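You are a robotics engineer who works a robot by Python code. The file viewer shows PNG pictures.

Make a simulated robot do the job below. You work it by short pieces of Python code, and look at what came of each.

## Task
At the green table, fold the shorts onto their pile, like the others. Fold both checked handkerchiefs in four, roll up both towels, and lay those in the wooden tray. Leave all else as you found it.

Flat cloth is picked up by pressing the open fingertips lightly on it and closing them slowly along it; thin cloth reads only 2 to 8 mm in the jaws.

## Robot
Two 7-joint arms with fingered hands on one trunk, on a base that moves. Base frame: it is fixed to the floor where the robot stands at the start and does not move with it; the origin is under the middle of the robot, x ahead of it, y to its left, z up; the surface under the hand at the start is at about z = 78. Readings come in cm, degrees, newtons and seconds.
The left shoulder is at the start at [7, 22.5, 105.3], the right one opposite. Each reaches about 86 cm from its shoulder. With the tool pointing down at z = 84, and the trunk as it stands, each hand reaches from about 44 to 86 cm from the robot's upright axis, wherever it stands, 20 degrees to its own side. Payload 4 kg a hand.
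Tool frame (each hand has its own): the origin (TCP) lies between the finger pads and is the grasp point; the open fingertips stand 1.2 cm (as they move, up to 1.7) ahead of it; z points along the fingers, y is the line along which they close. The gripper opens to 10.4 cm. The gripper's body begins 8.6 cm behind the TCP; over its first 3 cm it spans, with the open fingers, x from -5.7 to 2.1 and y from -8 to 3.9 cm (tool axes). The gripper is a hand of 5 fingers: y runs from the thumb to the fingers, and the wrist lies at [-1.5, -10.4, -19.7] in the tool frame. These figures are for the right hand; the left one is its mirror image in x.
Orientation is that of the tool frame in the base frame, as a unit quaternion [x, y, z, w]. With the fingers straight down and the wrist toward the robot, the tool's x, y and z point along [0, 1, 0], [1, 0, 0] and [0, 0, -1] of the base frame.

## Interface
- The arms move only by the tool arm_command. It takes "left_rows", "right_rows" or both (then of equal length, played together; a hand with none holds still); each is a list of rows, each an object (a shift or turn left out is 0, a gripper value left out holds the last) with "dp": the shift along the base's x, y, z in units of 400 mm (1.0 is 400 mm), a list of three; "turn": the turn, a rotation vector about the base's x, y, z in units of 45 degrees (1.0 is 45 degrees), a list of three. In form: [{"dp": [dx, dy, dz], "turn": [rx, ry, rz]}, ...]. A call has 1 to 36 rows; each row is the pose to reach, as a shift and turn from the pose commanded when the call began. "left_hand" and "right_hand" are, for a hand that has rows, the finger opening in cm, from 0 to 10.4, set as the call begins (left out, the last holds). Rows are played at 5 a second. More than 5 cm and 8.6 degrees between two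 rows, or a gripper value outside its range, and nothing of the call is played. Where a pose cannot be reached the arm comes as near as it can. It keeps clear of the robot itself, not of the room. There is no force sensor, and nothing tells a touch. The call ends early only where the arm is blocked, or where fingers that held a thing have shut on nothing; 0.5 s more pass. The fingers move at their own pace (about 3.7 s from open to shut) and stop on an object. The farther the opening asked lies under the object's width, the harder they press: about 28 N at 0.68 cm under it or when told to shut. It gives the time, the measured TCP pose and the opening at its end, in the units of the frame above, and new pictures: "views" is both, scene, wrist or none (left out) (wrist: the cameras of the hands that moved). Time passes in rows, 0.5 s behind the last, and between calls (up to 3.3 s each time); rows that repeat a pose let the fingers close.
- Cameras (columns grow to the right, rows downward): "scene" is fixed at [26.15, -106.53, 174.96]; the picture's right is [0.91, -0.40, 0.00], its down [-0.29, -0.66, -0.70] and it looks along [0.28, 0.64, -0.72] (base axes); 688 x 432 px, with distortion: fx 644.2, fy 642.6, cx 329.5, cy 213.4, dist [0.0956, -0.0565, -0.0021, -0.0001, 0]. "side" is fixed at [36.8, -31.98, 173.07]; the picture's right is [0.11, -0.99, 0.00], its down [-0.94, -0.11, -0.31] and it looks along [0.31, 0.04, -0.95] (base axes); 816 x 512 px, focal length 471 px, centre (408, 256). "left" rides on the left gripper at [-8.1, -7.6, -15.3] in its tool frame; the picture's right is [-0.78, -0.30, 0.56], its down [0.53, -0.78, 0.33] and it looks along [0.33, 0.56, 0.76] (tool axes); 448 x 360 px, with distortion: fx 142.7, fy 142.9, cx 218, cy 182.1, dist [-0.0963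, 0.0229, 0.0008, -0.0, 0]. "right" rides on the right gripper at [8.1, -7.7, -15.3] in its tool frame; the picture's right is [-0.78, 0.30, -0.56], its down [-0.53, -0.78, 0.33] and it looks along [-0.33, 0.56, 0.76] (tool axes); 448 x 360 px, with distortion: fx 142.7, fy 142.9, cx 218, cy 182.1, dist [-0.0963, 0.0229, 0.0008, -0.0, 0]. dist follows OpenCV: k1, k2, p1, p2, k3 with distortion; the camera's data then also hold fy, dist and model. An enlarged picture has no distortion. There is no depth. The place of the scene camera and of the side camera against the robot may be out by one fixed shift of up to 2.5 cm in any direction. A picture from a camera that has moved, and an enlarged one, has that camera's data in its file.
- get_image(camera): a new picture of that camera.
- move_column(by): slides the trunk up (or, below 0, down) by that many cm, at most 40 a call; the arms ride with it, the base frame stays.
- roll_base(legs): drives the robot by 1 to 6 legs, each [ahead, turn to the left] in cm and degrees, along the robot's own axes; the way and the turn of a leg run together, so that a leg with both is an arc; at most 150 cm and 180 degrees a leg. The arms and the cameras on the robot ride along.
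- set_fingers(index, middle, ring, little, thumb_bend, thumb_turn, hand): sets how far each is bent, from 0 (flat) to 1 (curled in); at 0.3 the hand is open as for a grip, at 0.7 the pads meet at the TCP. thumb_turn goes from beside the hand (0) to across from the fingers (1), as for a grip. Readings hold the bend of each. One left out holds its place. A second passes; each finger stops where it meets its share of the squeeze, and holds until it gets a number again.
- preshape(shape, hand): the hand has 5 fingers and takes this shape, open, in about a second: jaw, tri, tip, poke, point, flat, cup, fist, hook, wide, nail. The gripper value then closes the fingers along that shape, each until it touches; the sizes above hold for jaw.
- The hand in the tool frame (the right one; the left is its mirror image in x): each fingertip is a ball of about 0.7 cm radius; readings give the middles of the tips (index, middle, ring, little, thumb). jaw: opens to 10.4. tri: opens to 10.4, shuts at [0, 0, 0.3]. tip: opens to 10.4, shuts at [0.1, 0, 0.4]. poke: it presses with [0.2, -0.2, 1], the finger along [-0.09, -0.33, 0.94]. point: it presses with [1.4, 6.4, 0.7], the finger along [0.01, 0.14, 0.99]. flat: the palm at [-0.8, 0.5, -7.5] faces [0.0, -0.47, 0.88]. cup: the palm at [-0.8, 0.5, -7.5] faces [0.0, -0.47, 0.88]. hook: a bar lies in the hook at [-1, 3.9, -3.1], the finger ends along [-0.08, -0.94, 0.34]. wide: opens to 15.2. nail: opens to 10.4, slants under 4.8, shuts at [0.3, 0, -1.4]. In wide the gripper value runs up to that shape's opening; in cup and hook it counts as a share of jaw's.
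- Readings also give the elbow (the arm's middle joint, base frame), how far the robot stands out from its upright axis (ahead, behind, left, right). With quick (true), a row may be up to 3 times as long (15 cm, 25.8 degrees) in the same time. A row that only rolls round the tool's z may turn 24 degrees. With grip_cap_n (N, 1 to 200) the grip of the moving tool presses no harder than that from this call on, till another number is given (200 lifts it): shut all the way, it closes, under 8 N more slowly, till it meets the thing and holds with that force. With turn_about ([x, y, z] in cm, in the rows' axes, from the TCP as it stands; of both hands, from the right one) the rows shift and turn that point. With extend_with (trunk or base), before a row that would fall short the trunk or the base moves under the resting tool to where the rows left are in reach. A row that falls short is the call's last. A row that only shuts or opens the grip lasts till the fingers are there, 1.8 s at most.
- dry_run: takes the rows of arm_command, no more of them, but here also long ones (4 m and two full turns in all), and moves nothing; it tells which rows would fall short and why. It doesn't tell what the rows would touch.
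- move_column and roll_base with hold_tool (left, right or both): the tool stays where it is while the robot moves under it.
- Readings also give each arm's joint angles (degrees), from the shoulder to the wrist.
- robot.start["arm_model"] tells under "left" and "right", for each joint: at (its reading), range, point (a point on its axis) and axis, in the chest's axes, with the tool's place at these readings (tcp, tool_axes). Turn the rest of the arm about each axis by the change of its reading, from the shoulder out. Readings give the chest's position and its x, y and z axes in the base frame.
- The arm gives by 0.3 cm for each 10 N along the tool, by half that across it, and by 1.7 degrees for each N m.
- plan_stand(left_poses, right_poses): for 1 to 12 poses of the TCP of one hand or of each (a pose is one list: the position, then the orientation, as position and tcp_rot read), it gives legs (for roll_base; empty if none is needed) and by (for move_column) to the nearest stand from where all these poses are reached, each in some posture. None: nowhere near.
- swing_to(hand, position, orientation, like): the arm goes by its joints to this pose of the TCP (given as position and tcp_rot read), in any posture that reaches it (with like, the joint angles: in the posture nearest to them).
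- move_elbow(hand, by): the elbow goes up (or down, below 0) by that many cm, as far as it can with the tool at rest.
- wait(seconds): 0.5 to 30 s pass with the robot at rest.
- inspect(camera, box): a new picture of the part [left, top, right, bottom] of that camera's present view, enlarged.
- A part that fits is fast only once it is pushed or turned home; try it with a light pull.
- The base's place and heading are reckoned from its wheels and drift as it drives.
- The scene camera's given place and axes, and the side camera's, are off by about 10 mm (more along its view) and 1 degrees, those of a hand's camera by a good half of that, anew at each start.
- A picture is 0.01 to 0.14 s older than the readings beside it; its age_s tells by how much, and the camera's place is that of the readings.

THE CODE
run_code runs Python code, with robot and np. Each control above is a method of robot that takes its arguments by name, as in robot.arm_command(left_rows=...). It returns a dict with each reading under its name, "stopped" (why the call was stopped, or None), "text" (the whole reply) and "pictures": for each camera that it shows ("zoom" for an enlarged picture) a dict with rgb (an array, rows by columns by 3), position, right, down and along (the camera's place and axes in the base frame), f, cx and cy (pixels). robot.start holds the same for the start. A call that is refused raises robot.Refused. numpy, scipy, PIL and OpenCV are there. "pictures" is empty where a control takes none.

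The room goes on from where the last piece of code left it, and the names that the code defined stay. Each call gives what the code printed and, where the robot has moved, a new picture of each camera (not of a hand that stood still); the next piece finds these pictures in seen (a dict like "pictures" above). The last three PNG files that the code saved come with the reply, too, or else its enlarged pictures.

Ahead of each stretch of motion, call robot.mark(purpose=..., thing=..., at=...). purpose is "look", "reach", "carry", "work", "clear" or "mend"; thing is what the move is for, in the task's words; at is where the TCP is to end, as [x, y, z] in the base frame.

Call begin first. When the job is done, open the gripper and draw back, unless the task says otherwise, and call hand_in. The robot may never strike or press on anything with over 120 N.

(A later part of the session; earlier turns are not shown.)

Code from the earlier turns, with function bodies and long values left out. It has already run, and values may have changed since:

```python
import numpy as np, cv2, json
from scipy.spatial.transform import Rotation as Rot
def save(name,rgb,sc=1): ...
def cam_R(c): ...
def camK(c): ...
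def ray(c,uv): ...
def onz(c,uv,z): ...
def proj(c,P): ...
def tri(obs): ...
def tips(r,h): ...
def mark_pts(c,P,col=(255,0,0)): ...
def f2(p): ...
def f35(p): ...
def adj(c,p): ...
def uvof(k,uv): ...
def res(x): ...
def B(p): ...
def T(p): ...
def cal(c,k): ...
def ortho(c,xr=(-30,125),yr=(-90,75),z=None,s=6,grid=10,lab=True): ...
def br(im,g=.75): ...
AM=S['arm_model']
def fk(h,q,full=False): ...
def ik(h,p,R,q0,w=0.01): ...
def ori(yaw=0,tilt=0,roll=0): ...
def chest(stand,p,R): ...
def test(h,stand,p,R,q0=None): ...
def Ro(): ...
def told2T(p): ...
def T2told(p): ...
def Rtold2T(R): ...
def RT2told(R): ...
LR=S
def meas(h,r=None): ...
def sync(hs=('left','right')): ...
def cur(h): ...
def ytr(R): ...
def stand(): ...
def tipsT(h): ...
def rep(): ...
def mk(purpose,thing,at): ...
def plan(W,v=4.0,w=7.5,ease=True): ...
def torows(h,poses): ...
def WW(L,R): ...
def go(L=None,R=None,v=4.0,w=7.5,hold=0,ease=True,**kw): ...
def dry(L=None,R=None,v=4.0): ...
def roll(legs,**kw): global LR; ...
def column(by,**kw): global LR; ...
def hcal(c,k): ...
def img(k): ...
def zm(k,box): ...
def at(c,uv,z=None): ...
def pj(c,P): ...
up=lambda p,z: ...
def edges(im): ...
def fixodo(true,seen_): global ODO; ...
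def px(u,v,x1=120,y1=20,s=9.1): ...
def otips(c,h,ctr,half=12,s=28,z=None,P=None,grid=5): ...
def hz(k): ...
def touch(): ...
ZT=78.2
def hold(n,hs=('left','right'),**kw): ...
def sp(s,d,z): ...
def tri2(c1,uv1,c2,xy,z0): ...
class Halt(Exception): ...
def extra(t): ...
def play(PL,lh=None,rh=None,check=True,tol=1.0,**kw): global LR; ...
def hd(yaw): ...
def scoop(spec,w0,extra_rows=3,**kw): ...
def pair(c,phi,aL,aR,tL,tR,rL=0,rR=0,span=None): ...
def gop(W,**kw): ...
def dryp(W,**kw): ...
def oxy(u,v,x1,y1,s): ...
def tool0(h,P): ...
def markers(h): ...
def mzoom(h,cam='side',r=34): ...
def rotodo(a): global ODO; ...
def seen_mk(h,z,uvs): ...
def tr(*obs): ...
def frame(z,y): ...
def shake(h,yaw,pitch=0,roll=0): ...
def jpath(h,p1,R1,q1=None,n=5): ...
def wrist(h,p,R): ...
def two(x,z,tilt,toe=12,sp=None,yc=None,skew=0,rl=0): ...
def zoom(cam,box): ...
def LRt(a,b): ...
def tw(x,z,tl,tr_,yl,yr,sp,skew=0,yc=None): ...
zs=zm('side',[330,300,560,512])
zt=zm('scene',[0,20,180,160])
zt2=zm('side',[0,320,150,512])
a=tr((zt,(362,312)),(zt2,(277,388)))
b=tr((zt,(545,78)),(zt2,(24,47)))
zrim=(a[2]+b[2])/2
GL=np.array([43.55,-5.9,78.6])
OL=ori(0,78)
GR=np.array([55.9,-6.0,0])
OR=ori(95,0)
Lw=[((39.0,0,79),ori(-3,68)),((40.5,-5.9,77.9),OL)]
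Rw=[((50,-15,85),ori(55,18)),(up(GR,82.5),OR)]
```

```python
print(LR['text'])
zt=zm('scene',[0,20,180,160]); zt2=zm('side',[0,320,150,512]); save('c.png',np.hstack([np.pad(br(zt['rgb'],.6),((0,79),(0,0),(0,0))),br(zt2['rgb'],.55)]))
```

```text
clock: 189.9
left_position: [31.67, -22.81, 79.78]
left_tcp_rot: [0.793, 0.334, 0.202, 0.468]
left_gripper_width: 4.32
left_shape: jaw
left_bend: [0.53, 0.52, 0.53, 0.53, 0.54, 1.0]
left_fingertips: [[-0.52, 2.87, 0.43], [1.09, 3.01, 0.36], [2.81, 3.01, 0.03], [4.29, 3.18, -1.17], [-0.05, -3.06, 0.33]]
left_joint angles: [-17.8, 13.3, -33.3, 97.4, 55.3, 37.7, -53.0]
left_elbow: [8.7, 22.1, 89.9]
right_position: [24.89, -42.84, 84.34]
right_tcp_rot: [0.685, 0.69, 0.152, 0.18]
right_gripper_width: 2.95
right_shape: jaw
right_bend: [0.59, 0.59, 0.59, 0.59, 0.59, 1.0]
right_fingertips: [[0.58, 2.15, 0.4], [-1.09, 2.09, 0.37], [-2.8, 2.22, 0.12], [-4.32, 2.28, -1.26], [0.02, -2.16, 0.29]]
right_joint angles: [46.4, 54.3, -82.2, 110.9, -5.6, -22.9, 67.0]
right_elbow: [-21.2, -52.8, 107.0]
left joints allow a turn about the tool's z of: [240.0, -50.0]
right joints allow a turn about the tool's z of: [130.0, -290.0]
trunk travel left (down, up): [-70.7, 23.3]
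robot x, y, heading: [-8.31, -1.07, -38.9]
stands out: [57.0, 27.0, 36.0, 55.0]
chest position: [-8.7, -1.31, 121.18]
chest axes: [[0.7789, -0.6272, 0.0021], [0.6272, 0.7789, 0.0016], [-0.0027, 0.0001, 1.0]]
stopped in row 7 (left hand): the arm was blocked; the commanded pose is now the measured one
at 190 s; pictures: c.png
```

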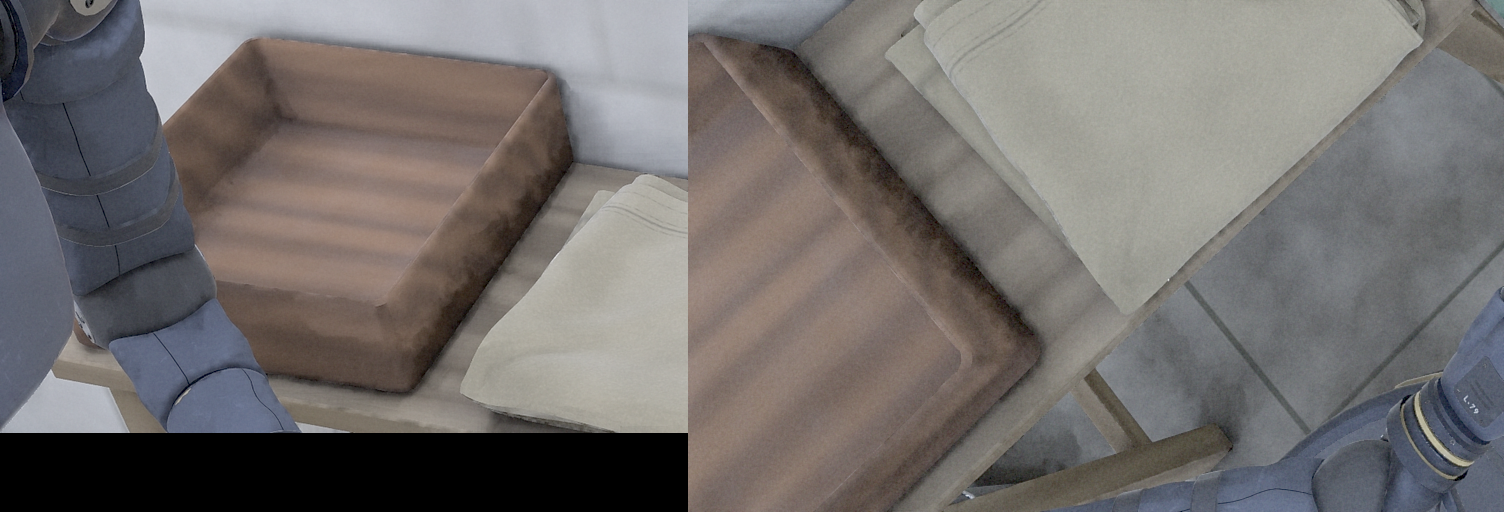

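```python
BOX={'tray':((-22,27.5,78),(7,60,86.5)),'pile':((10,26,78),(43,56,84.3)),'side':((-32,26.3,70),(44,60,78.2)),'green':((44.5,-120,74),(115,60.5,78.2)),'wallL':((-200,60.5,0),(200,100,300)),'wallB':((115,-200,0),(200,100,300))}
def bdist(p,b): return np.linalg.norm(np.maximum(0,np.maximum(np.array(b[0])-p,p-np.array(b[1]))))
def jac(h,q):
    a,R=fk(h,q); J=np.zeros((6,7))
    for i in range(7):
        d=np.zeros(7);d[i]=.05; a2,R2=fk(h,q+d); J[:3,i]=(a2-a)/.05; J[3:,i]=np.degrees(Rot.from_matrix(R2@R.T).as_rotvec())/.05*.4
    return a,R,J
def simarm(h,poses,st=None,q=None):
    st=stand() if st is None else st; q=np.array(LR[h+'_joint angles'],float) if q is None else q.copy()
    Rc=Rot.from_euler('z',st[2],degrees=True).as_matrix(); o=np.array([st[0],st[1],st[3]]); worst=(99,'',0); lo,hi=np.array(AM[h]['range']).T
    for k,(p,R) in enumerate(poses):
        pc,Rr=chest(st,p,R)
        for _ in range(3):
            a,Ra,J=jac(h,q); e=np.r_[pc-a,np.degrees(Rot.from_matrix(Rr@Ra.T).as_rotvec())*.4]
            q=np.clip(q+J.T@np.linalg.solve(J@J.T+1e-4*np.eye(6),e),lo,hi)
        P=fk(h,q,True)[2]@Rc.T+o; el,wr=P[3],P[5]
        cam=p+R@np.array([8.1 if h=='right' else -8.1,-7.7,-15.3])
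        for nm,c,r in(('upper',(P[1]+2*el)/3,6),('elbow',el,6.5),('fore',(2*el+wr)/3,5.5),('fore',(el+2*wr)/3,5),('wrist',wr,5),('cam',cam,2.8)):
            for bn,b in BOX.items():
                d=bdist(c,b)-r
                if d<worst[0]: worst=(round(d,1),nm+'/'+bn,k)
    return q,el,worst
_play=play
def play(PL,margin=3.0,**kw):
    pred={}
    for h,l in PL.items():
        q,el,w=simarm(h,l); pred[h]=el
        if w[0]<(margin if w[1].split('/')[0] in('upper','elbow','fore') else .7): raise Halt('clearance %s %s elbow %s'%(h,w,el))
    r=_play(PL,**kw)
    for h in PL:
        d=told2T(LR[h+'_elbow'])-pred[h]
        if np.linalg.norm(d)>3: print('elbow',h,'off forecast by',d.round(1))
    return r
def elbow(h,by):
    global LR
    LR=robot.move_elbow(hand=h,by=float(by)); x=extra(LR['text']); 
    if x.strip(): print(x)
mk('mend','left elbow at the wooden tray',(39,2.6,87))
column(7); rep()
elbow('left',14); rep(); sync()
```

```text
left [39.03  2.74 86.59] ytr [-5.  61.1  0.3] err [0. 0. 0.] w 4.32 q [-18.  13. -33.  97.  55.  38. -53.] elb [-7. 23. 97.]
right [ 46.53 -17.08  91.19] ytr [38.7 26.9 -2.3] err [0. 0. 0.] w 2.95 q [ 46.  54. -82. 110.  -5. -23.  66.] elb [ 17. -54. 114.]
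stand [ -5.72  -5.92   0.08 128.29] t 191.4 stopped: None
left hand out of reach, approached as far as the arm can: row 1
left [39.08  2.69 86.63] ytr [-5.1 61.2  0.5] err [ 0.05 -0.05  0.04] w 4.32 q [  55.   19. -138.   97.  131.  112.  -49.] elb [ 26.  26. 109.]
right [ 46.47 -17.18  91.25] ytr [38.7 26.9 -2.3] err [-0.05 -0.09  0.06] w 2.95 q [ 46.  54. -82. 111.  -5. -23.  66.] elb [ 17. -54. 114.]
stand [ -5.72  -5.98   0.08 128.29] t 194.2 stopped: None
at 194 s; pictures: scene, right, left, side
```

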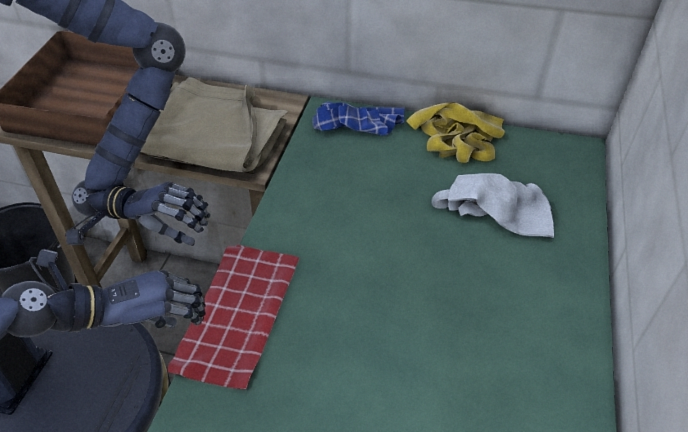

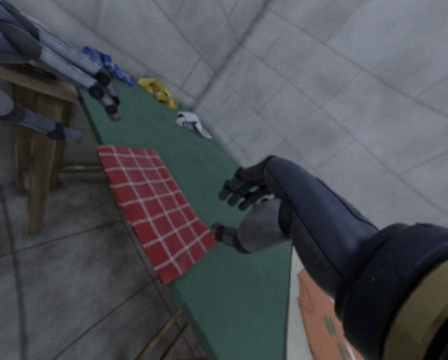

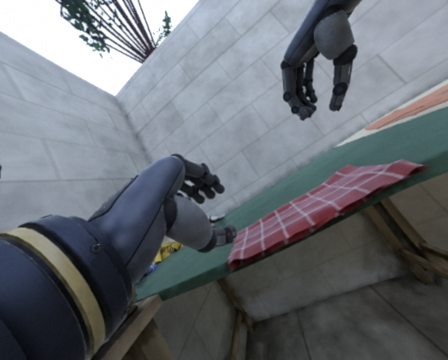

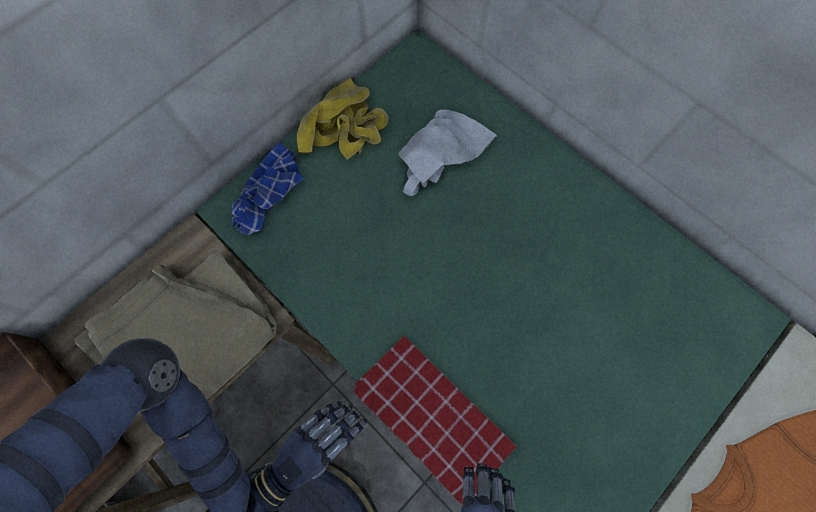

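```python
def trial(L=None,R=None,v=4.0,show=True):
    PL=plan(WW(L,R),v); N=len(next(iter(PL.values()))); idx=np.unique(np.linspace(0,N-1,min(N,36)).round().astype(int))
    t=robot.dry_run(**{h+'_rows':torows(h,[l[i] for i in idx]) for h,l in PL.items()})['text']
    t='; '.join(l for l in t.split('\n') if 'fingertips' not in l)
    if show:
        print(N,'rows:',t[:230])
        for h,l in PL.items():
            q,el,w=simarm(h,l); print('   ',h,q.round(),el.round(),w)
    return t.startswith('every')
GL=np.array([55.9,-5.9,0]); OL=ori(-75,0,3); GR=np.array([43.55,-6.0,78.6]); OR=ori(0,78)
Rw=[((40,-16,86),ori(20,50)),((39,-12,80),ori(8,68)),((40.5,-6,77.9),OR)]
for m1_,m2_ in [(ori(-30,40),ori(-60,12)),(ori(-40,45),ori(-70,20,0)),(ori(-20,30),ori(-50,5)),(ori(-50,55),ori(-70,25))]:
    Lw=[((48,4,90),m1_),((55,-2,87),m2_),(up(GL,83),OL)]
    trial(Lw,Rw)
```

```text
14 rows: every row is in reach
    left [  88.   -2. -147.   52.   26.   26.   80.] [ 34.  15. 125.] (np.float64(11.5), 'fore/pile', 0)
    right [   9.   -8.  -55.   30. -130.  -87.  148.] [  7. -22.  96.] (np.float64(17.8), 'cam/green', 13)
15 rows: every row is in reach
    left [  88.   -2. -147.   52.   24.   26.   80.] [ 34.  15. 125.] (np.float64(9.7), 'wrist/pile', 5)
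    right [   9.   -8.  -56.   30. -129.  -87.  148.] [  7. -22.  96.] (np.float64(17.8), 'cam/green', 14)
15 rows: every row is in reach
    left [  79.    7. -129.   51.  153.  -26.  -71.] [ 33.  19. 121.] (np.float64(11.9), 'fore/pile', 0)
    right [   9.   -8.  -55.   30. -130.  -87.  148.] [  7. -22.  96.] (np.float64(17.8), 'cam/green', 14)
16 rows: every row is in reach
    left [  88.   -2. -147.   52.   24.   26.   80.] [ 34.  15. 125.] (np.float64(5.1), 'wrist/pile', 6)
    right [   9.   -7.  -56.   30. -129.  -87.  148.] [  7. -23.  96.] (np.float64(17.8), 'cam/green', 15)
at 194 s; pictures: scene, side
```

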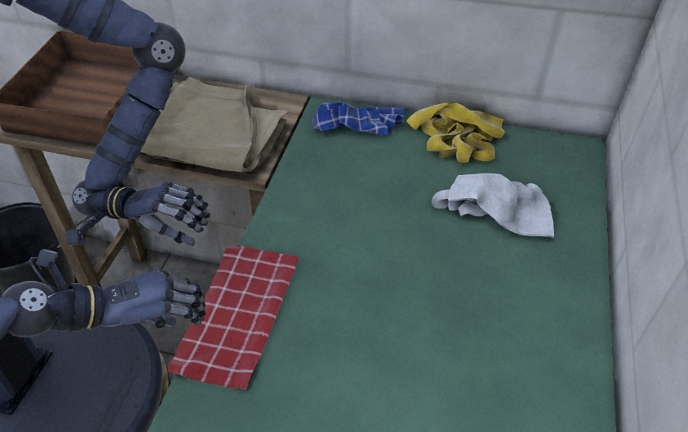

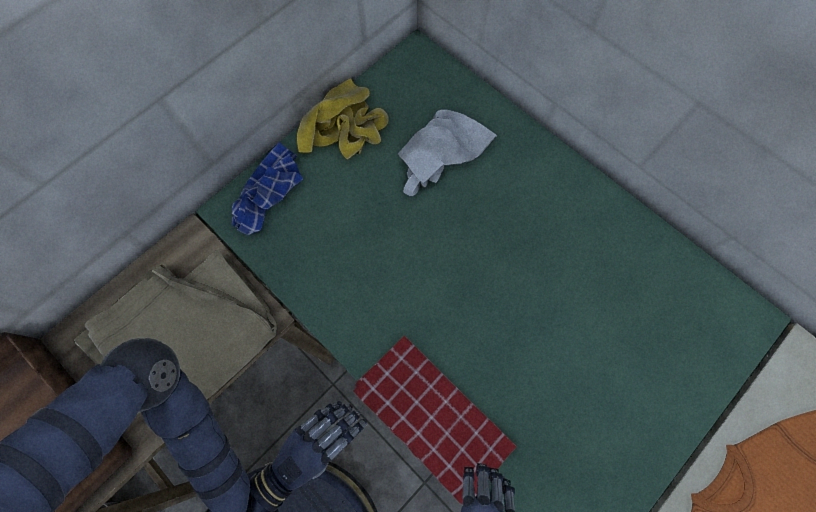

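```python
mk('reach','red handkerchief',GR)
column(-5); sync()
Lw=[((46,4,88),ori(-30,40)),((54.5,-2,86),ori(-60,12)),(up(GL,83),OL)]
Rw=[((40,-16,84),ori(20,50)),((39,-12,79.5),ori(8,68)),((40.5,-6,77.9),OR)]
if trial(Lw,Rw): go(Lw,Rw,v=3.5,lh=2.8,rh=4.5)
rep(); print(tipsT('right'))
save('a.png',np.hstack([br(hz('left')['rgb']),br(zm('right',[110,120,310,290])['rgb'],.6)]),1.7)
zs=zm('side',[370,340,520,470]); save('b.png',np.hstack([otips(img('left'),'left',(52,-6),half=11,s=30,z=79),otips(zs,'right',(46,-6),half=11,s=30,z=78.5)]))
```

```text
14 rows: every row is in reach
    left [ 73.  16. -99.  59. 107. -38. -45.] [ 32.  24. 114.] (np.float64(8.7), 'fore/pile', 0)
    right [   4.    2.  -57.   56. -126.  -78.  136.] [  5. -28.  90.] (np.float64(17.8), 'cam/green', 13)
elbow left off forecast by [ 1.2 -1.1  3.7]
left [55.8  -5.97 82.96] ytr [-75.1   0.1   2.9] err [-0.1  -0.07 -0.04] w 2.66 q [  81.   13. -116.   59.  127.  -31.  -52.] elb [ 33.  23. 117.]
right [40.48 -5.91 77.93] ytr [-0.  78.3  0. ] err [-0.02  0.09  0.03] w 4.5 q [   5.    2.  -60.   56. -123.  -80.  135.] elb [  5. -28.  90.]
stand [ -5.77  -5.92   0.08 123.21] t 198.8 stopped: None
[[ 41.47  -5.37  80.77]
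 [ 41.47  -6.99  80.68]
 [ 41.18  -8.72  80.81]
 [ 39.9  -10.14  81.3 ]
 [ 40.18  -5.9   74.9 ]]
at 199 s; pictures: scene, right, left, side, a.png, b.png
```

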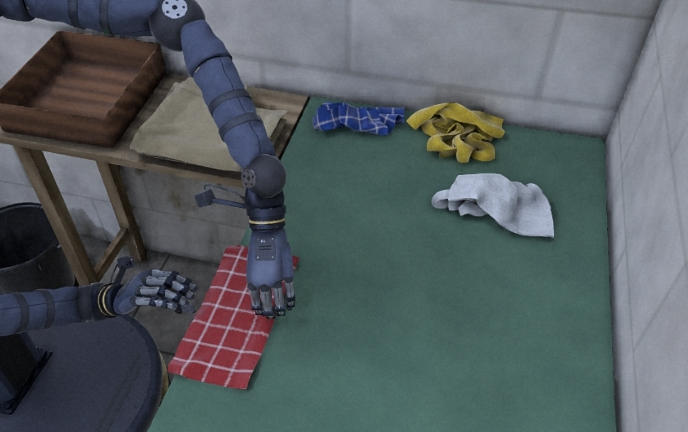

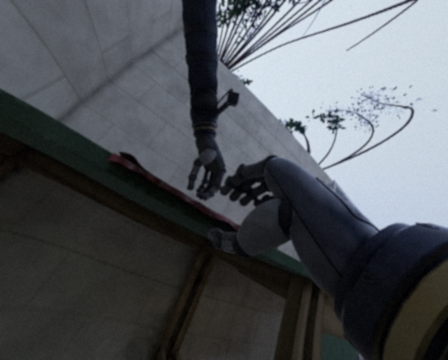

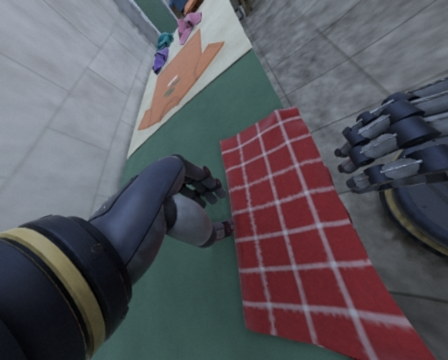

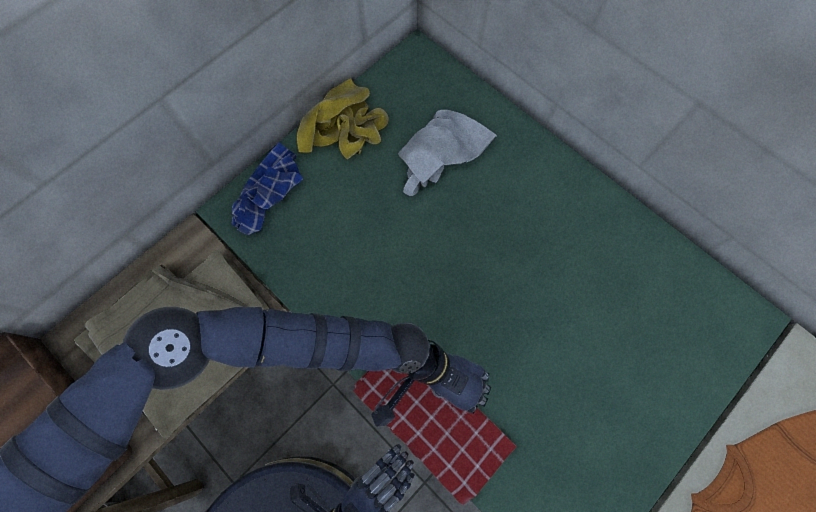

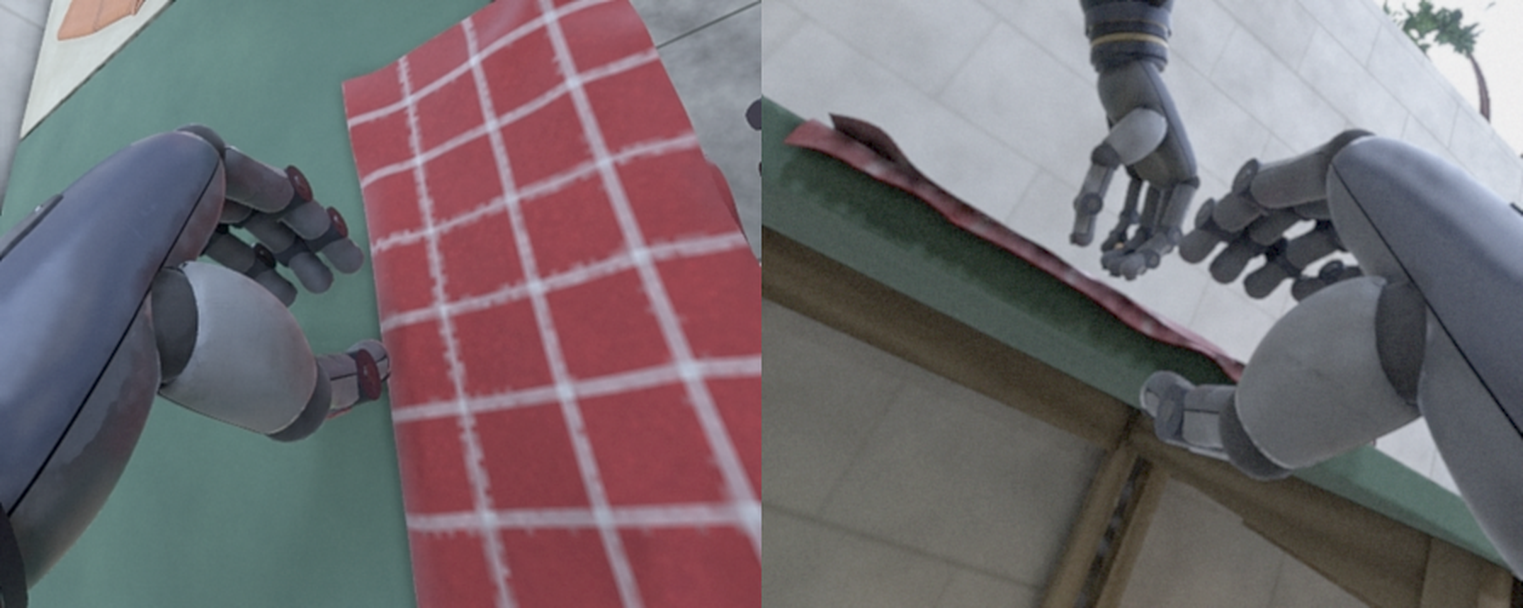

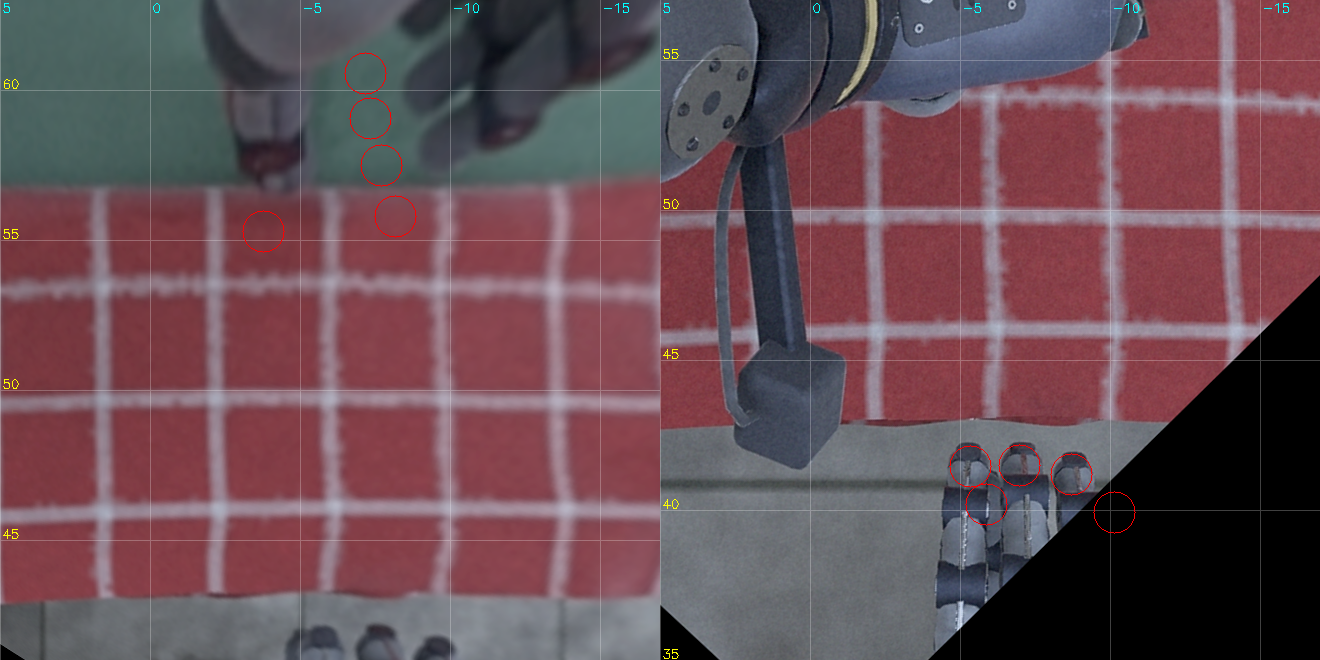

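```python
GL=np.array([55.55,-5.95,0]); OL=ori(-75,0,1.5); GR=np.array([43.65,-6.05,78.55])
go([(up(GL,81),OL),(up(GL,79.2),OL)],[((42.2,-6.05,78.5),OR),(GR,OR)],v=[1.2,.8])
hold(10,('right',),rh=0); touch()
hold(7,('left',),lh=0); touch()
save('a.png',np.hstack([br(hz('left')['rgb']),br(zm('right',[110,120,310,290])['rgb'],.6)]),1.7)
mk('work','red handkerchief',(50,-6,97))
go([(up(GL,84),OL)],[((43.75,-6.05,83.8),ori(0,64))],v=1.6); rep()
save('b.png',np.hstack([br(zm('left',[200,100,420,330])['rgb']),br(zm('right',[80,120,310,300])['rgb'],.6)]),1.7)
save('c.png',br(zm('scene',[130,220,350,400])['rgb']),1.8)
```

```text
left cmd z 79.2 err [-0.09 -0.04  0.09] tipz [78.85 78.93 79.41 80.65 79.01] w 2.7 [0.59, 0.59, 0.59, 0.59, 0.59, 1.0]
right cmd z 78.55 err [-0.26  0.18  0.08] tipz [78.9  78.84 78.65 79.1  77.77] w 0.0 [0.68, 0.7, 0.72, 0.72, 0.7, 1.0]
left cmd z 79.2 err [-0.15 -0.07  0.15] tipz [78.87 79.16 79.39 80.71 79.29] w 0.0 [0.66, 0.73, 0.72, 0.72, 0.7, 1.0]
right cmd z 78.55 err [-0.26  0.18  0.09] tipz [78.91 78.76 78.67 79.11 77.81] w 0.0 [0.68, 0.7, 0.72, 0.72, 0.7, 1.0]
left [55.49 -5.98 83.94] ytr [-75.    0.1   1.3] err [-0.06 -0.03 -0.06] w 0.0 q [  82.   14. -115.   60.  128.  -32.  -52.] elb [ 33.  23. 118.]
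right [43.63 -5.96 83.69] ytr [ 0.1 64.4  0.1] err [-0.12  0.09 -0.11] w 0.0 q [  -1.    7.  -51.   86. -108.  -54.  112.] elb [  2. -31.  90.]
stand [ -5.75  -5.91   0.08 123.25] t 210.2 stopped: None
at 210 s; pictures: scene, right, left, side, a.png, b.png, c.png
```

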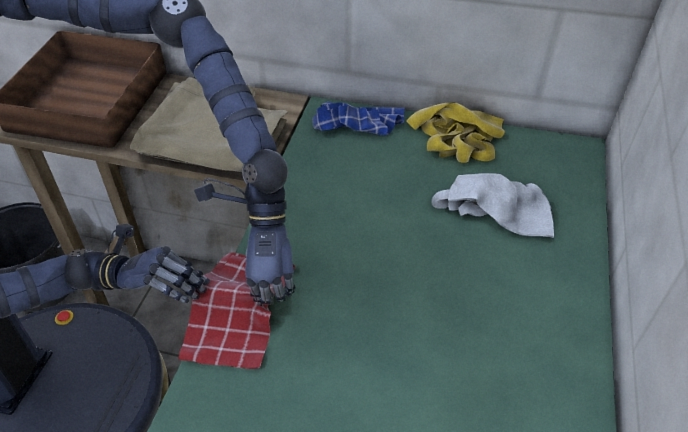

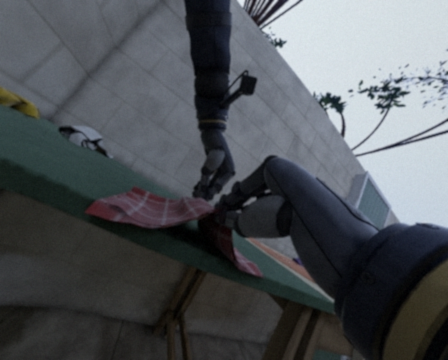

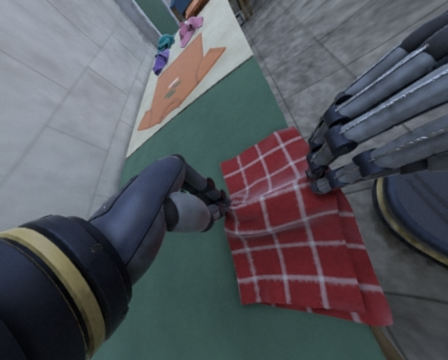

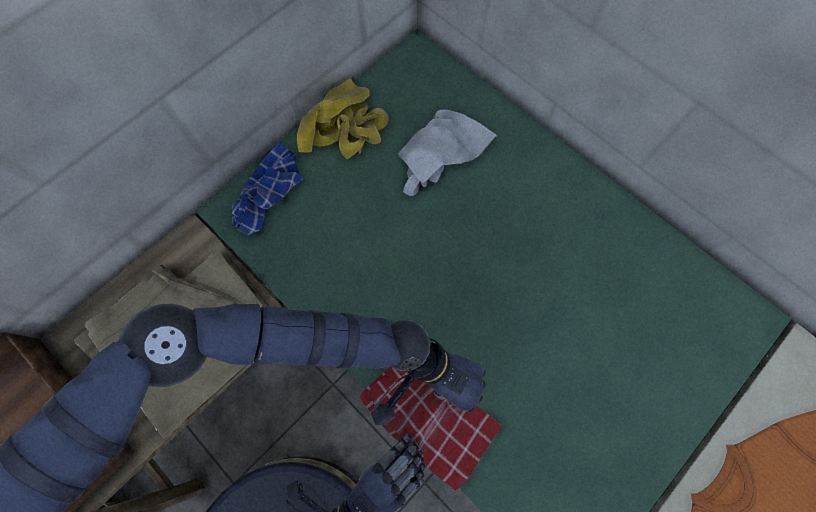

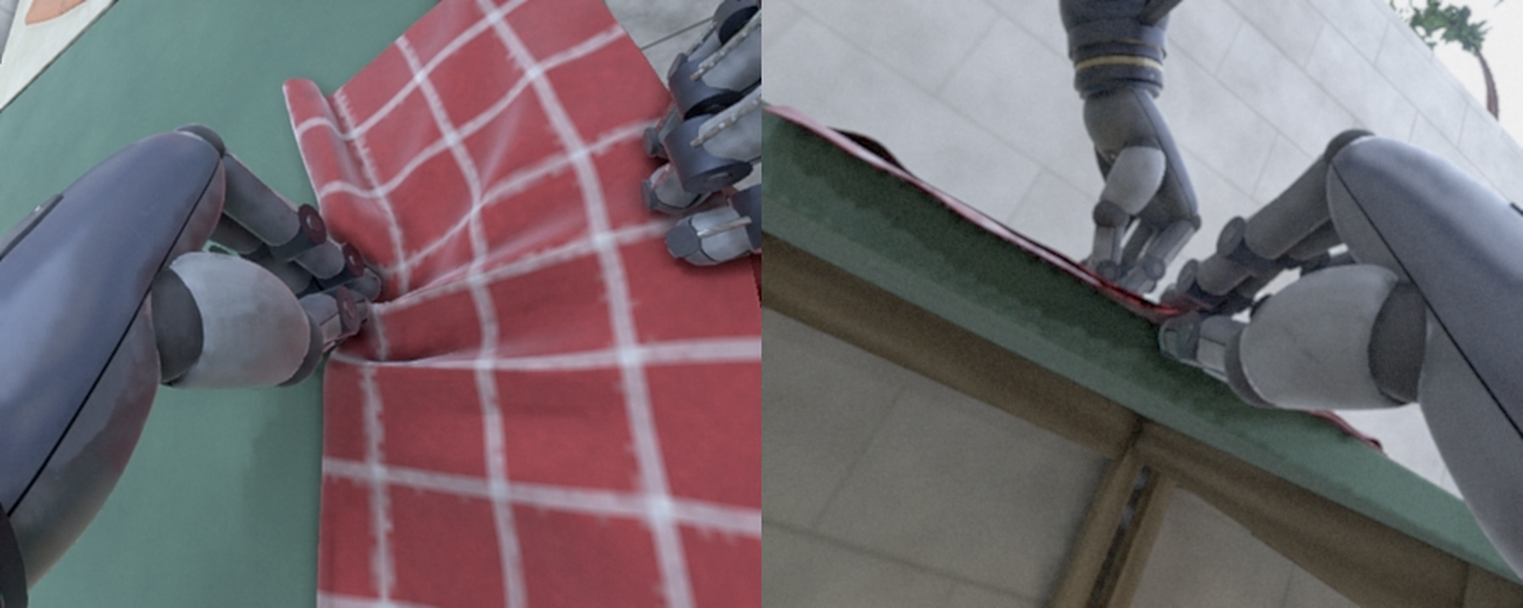

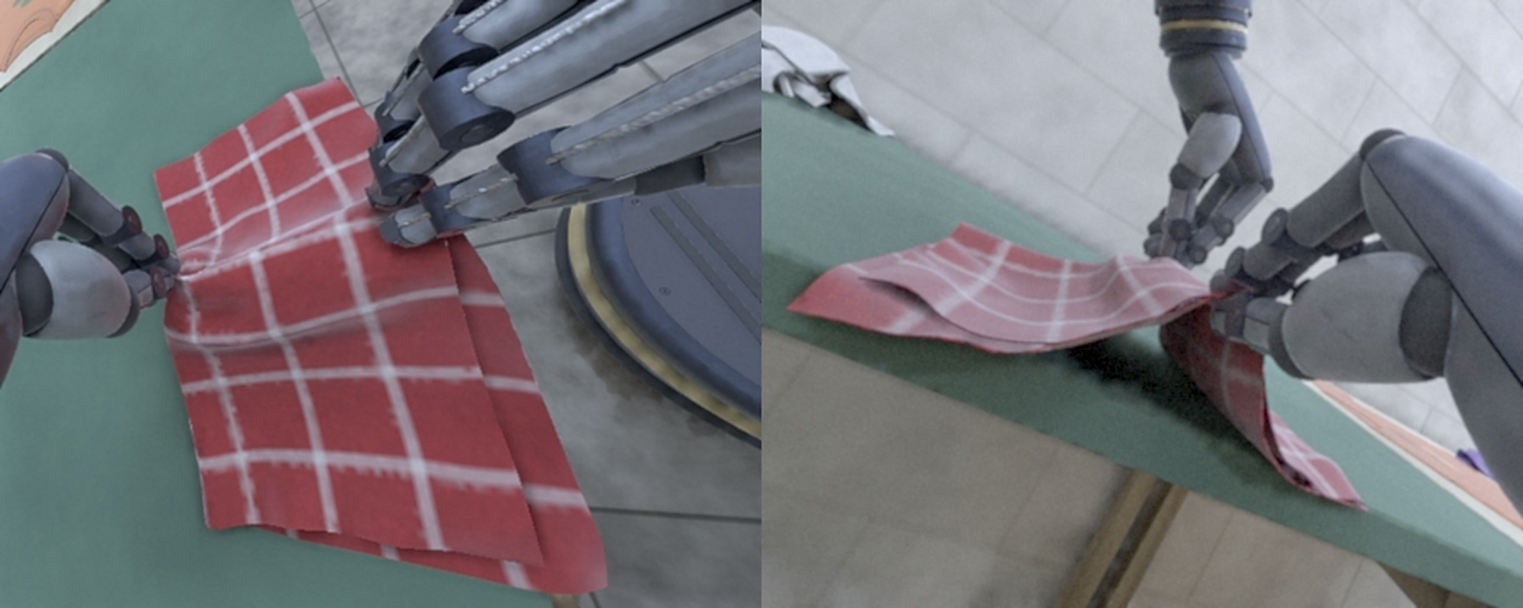

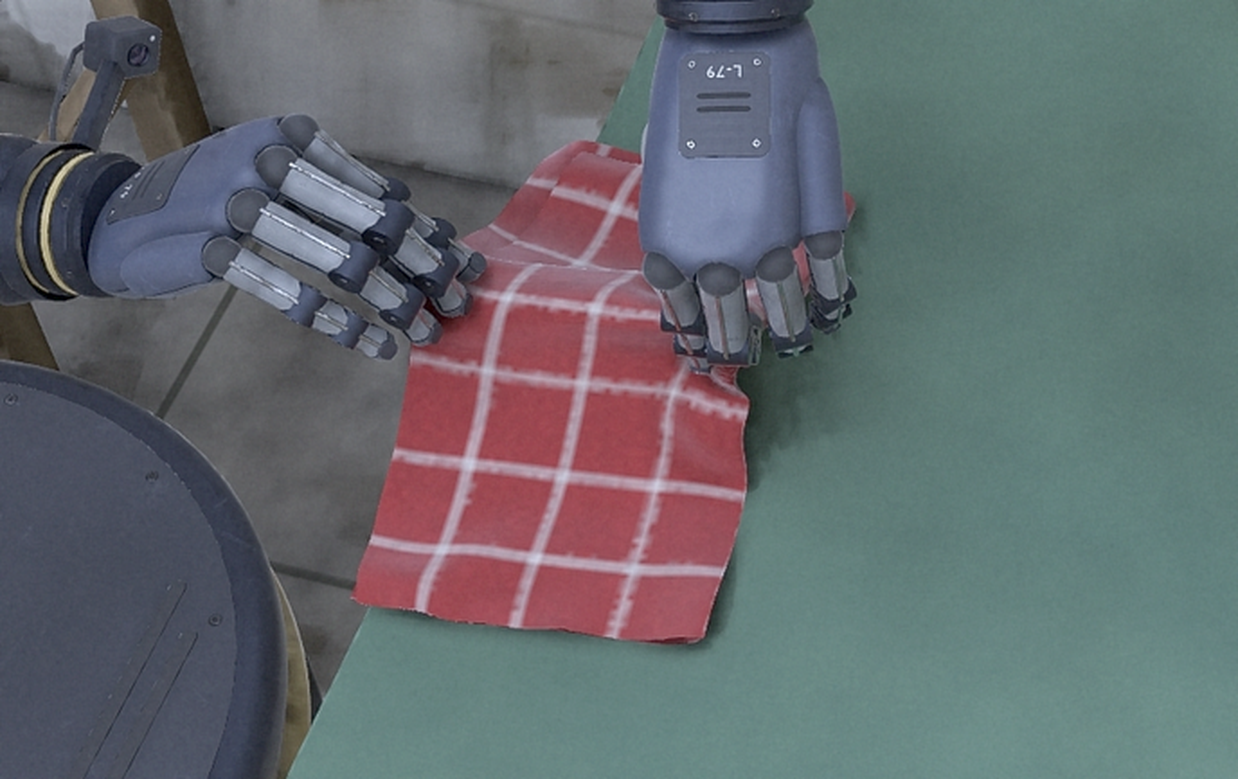

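```python
import inspect as _i
rep()
```

```text
left [55.49 -5.98 83.94] ytr [-75.    0.1   1.3] err [-0.06 -0.03 -0.06] w 0.0 q [  82.   14. -115.   60.  128.  -32.  -52.] elb [ 33.  23. 118.]
right [43.63 -5.96 83.69] ytr [ 0.1 64.4  0.1] err [-0.12  0.09 -0.11] w 0.0 q [  -1.    7.  -51.   86. -108.  -54.  112.] elb [  2. -31.  90.]
stand [ -5.75  -5.91   0.08 123.25] t 210.2 stopped: None
at 210 s; pictures: none, as the robot has not moved
```

```python
print(BOX)
c=img('scene'); save('a.png',c['rgb'],2)
c=img('side'); save('b.png',c['rgb'],2)
```

```text
{'tray': ((-22, 27.5, 78), (7, 60, 86.5)), 'pile': ((10, 26, 78), (43, 56, 84.3)), 'side': ((-32, 26.3, 70), (44, 60, 78.2)), 'green': ((44.5, -120, 74), (115, 60.5, 78.2)), 'wallL': ((-200, 60.5, 0), (200, 100, 300)), 'wallB': ((115, -200, 0), (200, 100, 300))}
at 210 s; pictures: a.png, b.png
```

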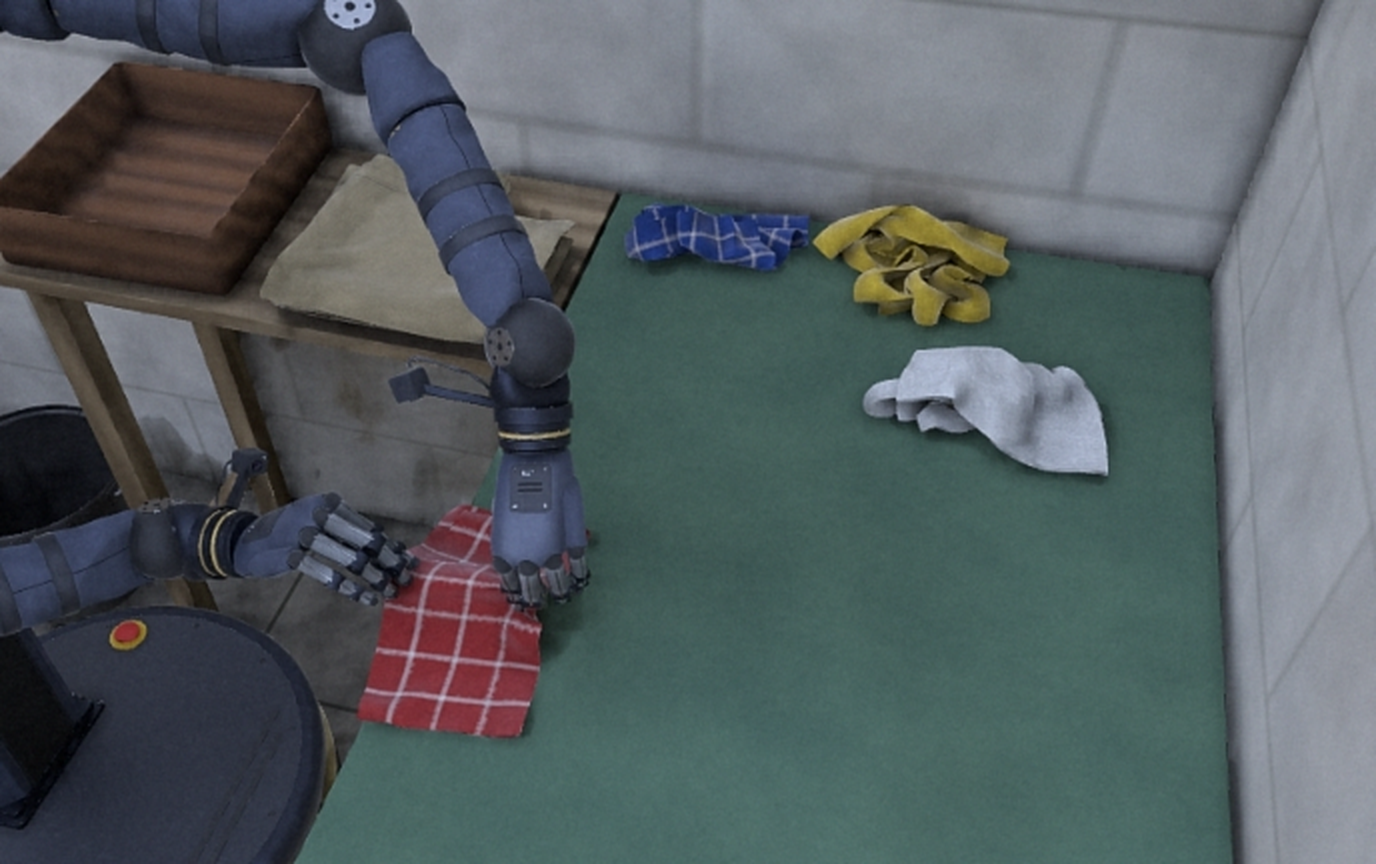

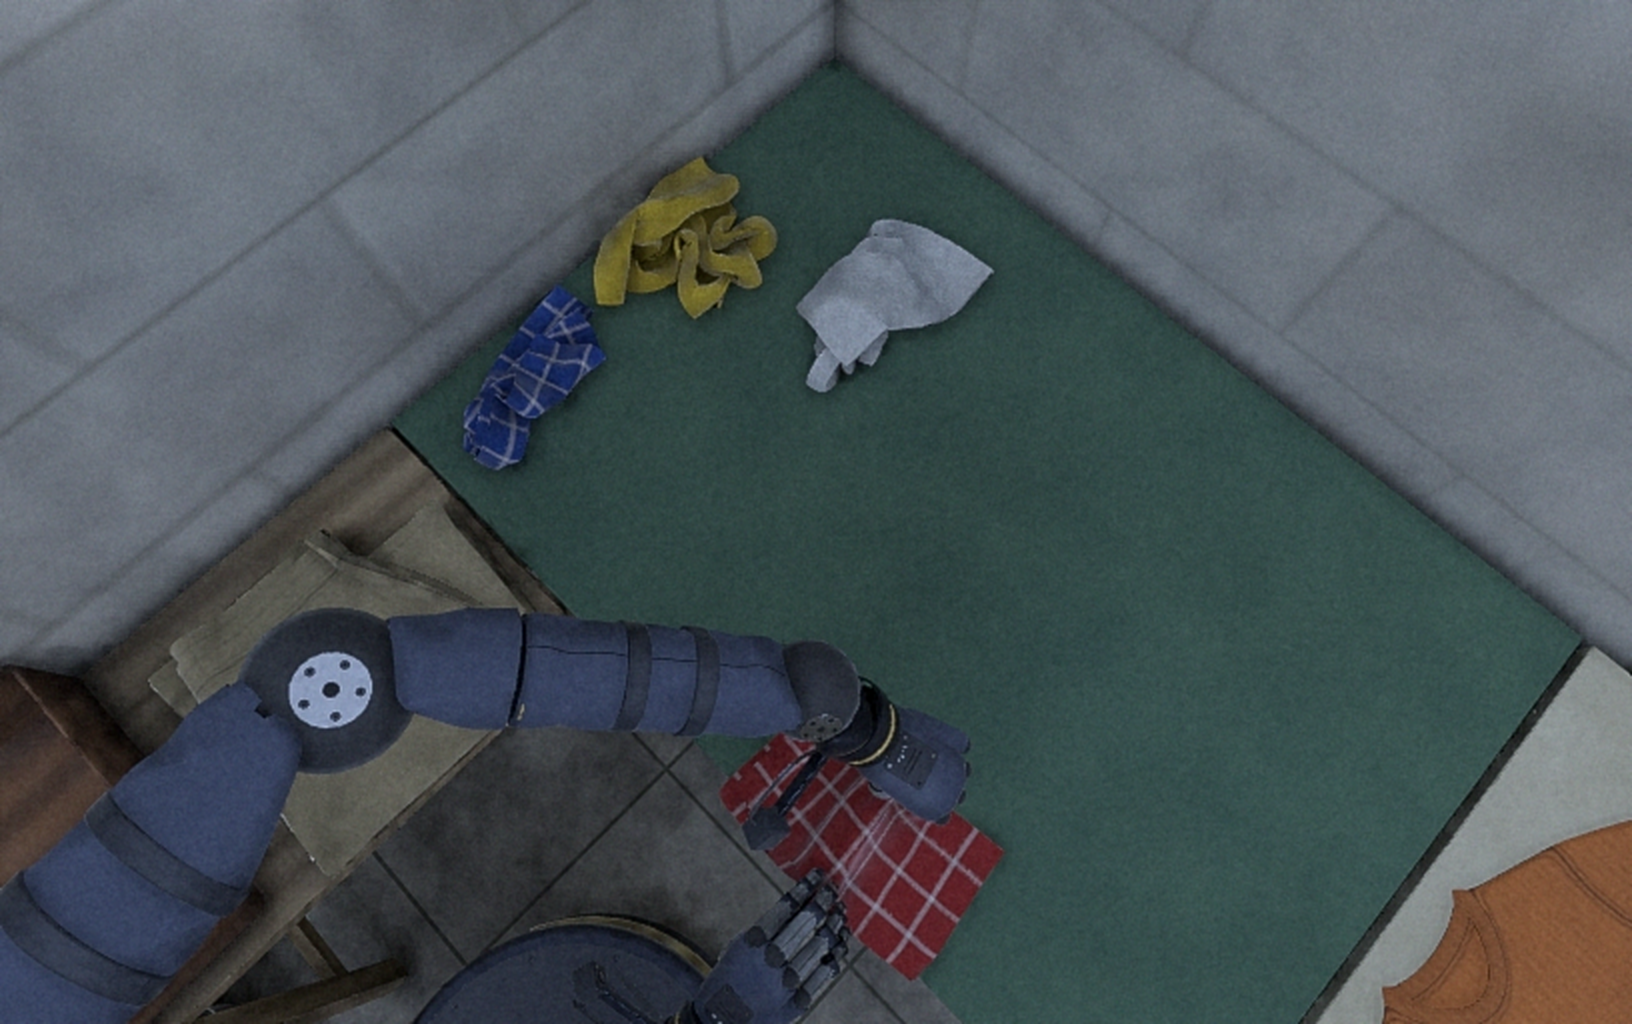

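```python
Ls=[((55.3,-6,92),ori(-75,0,1)),((54.0,-6,100),ori(-75,0,0)),((49.5,-6,104.5),ori(-75,0,0))]
Rs=[((43.6,-6,92),ori(0,52)),((42.5,-6,100),ori(0,38)),((38.1,-6,104.5),ori(0,30))]
trial(Ls,Rs)
PL=plan(WW(Ls,Rs))
qL,_,_=simarm('left',PL['left']); qR,_,_=simarm('right',PL['right'])
st=np.array([-5.75,-5.9,90,123.2])
def lay(xe,yl,zf=79.2,tR=15):
    L=[((xe,yl,103),ori(15,0)),((xe,yl,zf+14.3),ori(15,0)),((xe+7,yl,zf+7.5),ori(15,0)),((xe+14.5,yl,zf+1),ori(15,0))]
    R=[((xe,yl-11.3,103),ori(90,25)),((xe,yl-11.3,zf+14.3),ori(90,22)),((xe+7,yl-11.3,zf+7.5),ori(90,18)),((xe+14.5,yl-11.3,zf+1),ori(90,tR))]
    return L,R
L,R=lay(-17.5,52)
for h,l,q in(('left',L,qL),('right',R,qR)):
    for k in range(1,5):
        qq,el,w=simarm(h,[p for p in l[:k] for _ in range(3)],st,q); print(h,qq.round(),el.round(),w)
print(AM['left']['range'],AM['right']['range'])
```

```text
7 rows: every row is in reach
    left [ 111.   24. -118.   89.  128.  -38.  -29.] [ 30.  28. 133.] (np.float64(19.9), 'cam/green', 0)
    right [ -5. -21. -43. 135. -49. -77.  12.] [  0. -15.  93.] (np.float64(16.8), 'cam/green', 0)
left [ 106.   38. -116.   86.  131.  -46.  -45.] [-47.  27. 130.] (np.float64(4.8), 'wrist/wallL', 2)
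left [  96.   36. -118.   83.  129.  -38.  -51.] [-46.  29. 125.] (np.float64(4.8), 'wrist/wallL', 5)
left [  88.   25. -119.   76.  127.  -30.  -48.] [-40.  32. 121.] (np.float64(4.8), 'wrist/wallL', 8)
left [  79.   11. -119.   62.  126.  -27.  -47.] [-33.  33. 116.] (np.float64(4.8), 'wrist/wallL', 11)
right [ 11. -23. -51. 110. -51. -87.  30.] [ 2.  8. 94.] (np.float64(14.3), 'elbow/tray', 2)
right [  7. -19. -51. 104. -49. -79.  40.] [ 5.  6. 93.] (np.float64(13.8), 'fore/tray', 3)
right [  2.  -8. -45. 108. -40. -73.  40.] [11.  4. 91.] (np.float64(9.6), 'cam/tray', 8)
right [ -2.   3. -38. 109. -31. -64.  41.] [17.  2. 90.] (np.float64(3.7), 'cam/tray', 11)
[[-66.0, 170.0], [-23.0, 147.0], [-147.0, 147.0], [2.0, 144.0], [-164.0, 164.0], [-115.0, 115.0], [-172.0, 172.0]] [[-66.0, 170.0], [-23.0, 147.0], [-147.0, 147.0], [2.0, 144.0], [-164.0, 164.0], [-115.0, 115.0], [-172.0, 172.0]]
at 210 s; pictures: scene, side
```

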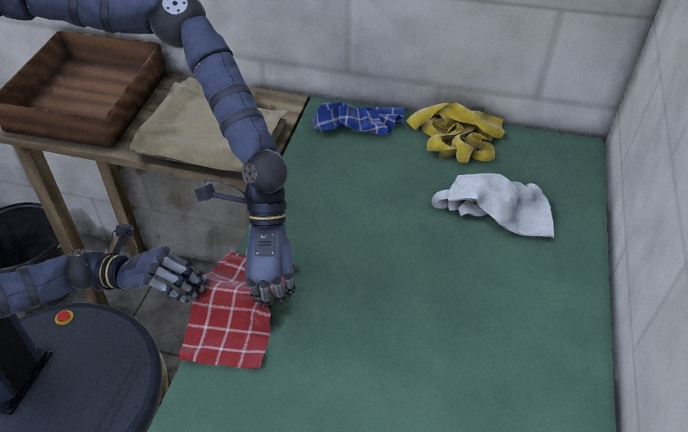

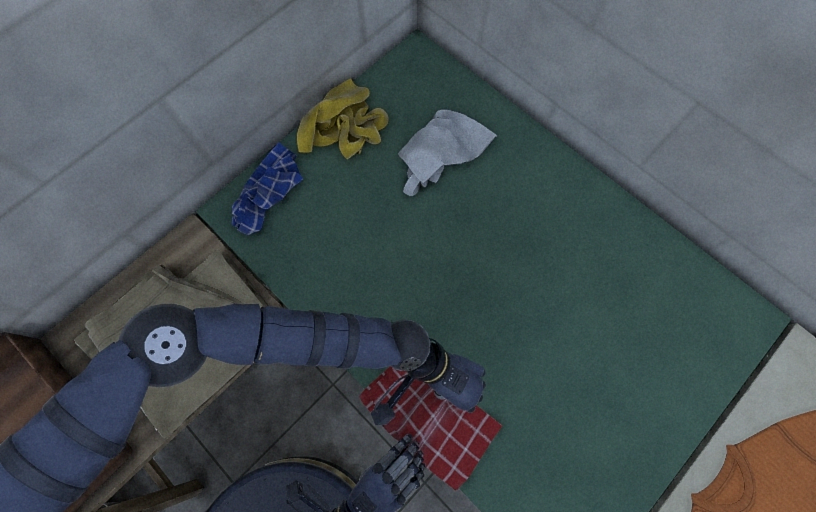

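```python
mk('work','red handkerchief',(50.5,-6,104))
Ls=[((55.3,-6,92),ori(-75,0,1)),((54.0,-6,99.5),ori(-75,0,0)),((50.5,-6,104),ori(-75,0,0))]
Rs=[((43.6,-6,92),ori(0,52)),((42.5,-6,99.5),ori(0,38)),((39.1,-6,104),ori(0,30))]
go(Ls,Rs,v=2.6,w=5)
rep()
z=zm('scene',[140,90,340,330]); save('a.png',z['rgb'])
save('b.png',np.hstack([br(img('left')['rgb']),br(img('right')['rgb'])]),1.7)
```

```text
elbow right off forecast by [ 11.  -10.1  -0.2]
left [ 50.38  -6.07 103.92] ytr [-75.1   0.   -0.1] err [-0.12 -0.07 -0.08] w 0.0 q [ 110.   23. -118.   86.  130.  -38.  -31.] elb [ 31.  28. 133.]
right [ 38.96  -5.95 103.9 ] ytr [ 0.2 30.  -0.2] err [-0.14  0.05 -0.1 ] w 0.0 q [ 18.  -0. -53. 133. -38. -98.  35.] elb [ 13. -26.  92.]
stand [ -5.74  -5.92   0.08 123.19] t 212.7 stopped: None
at 213 s; pictures: scene, right, left, side, a.png, b.png
```

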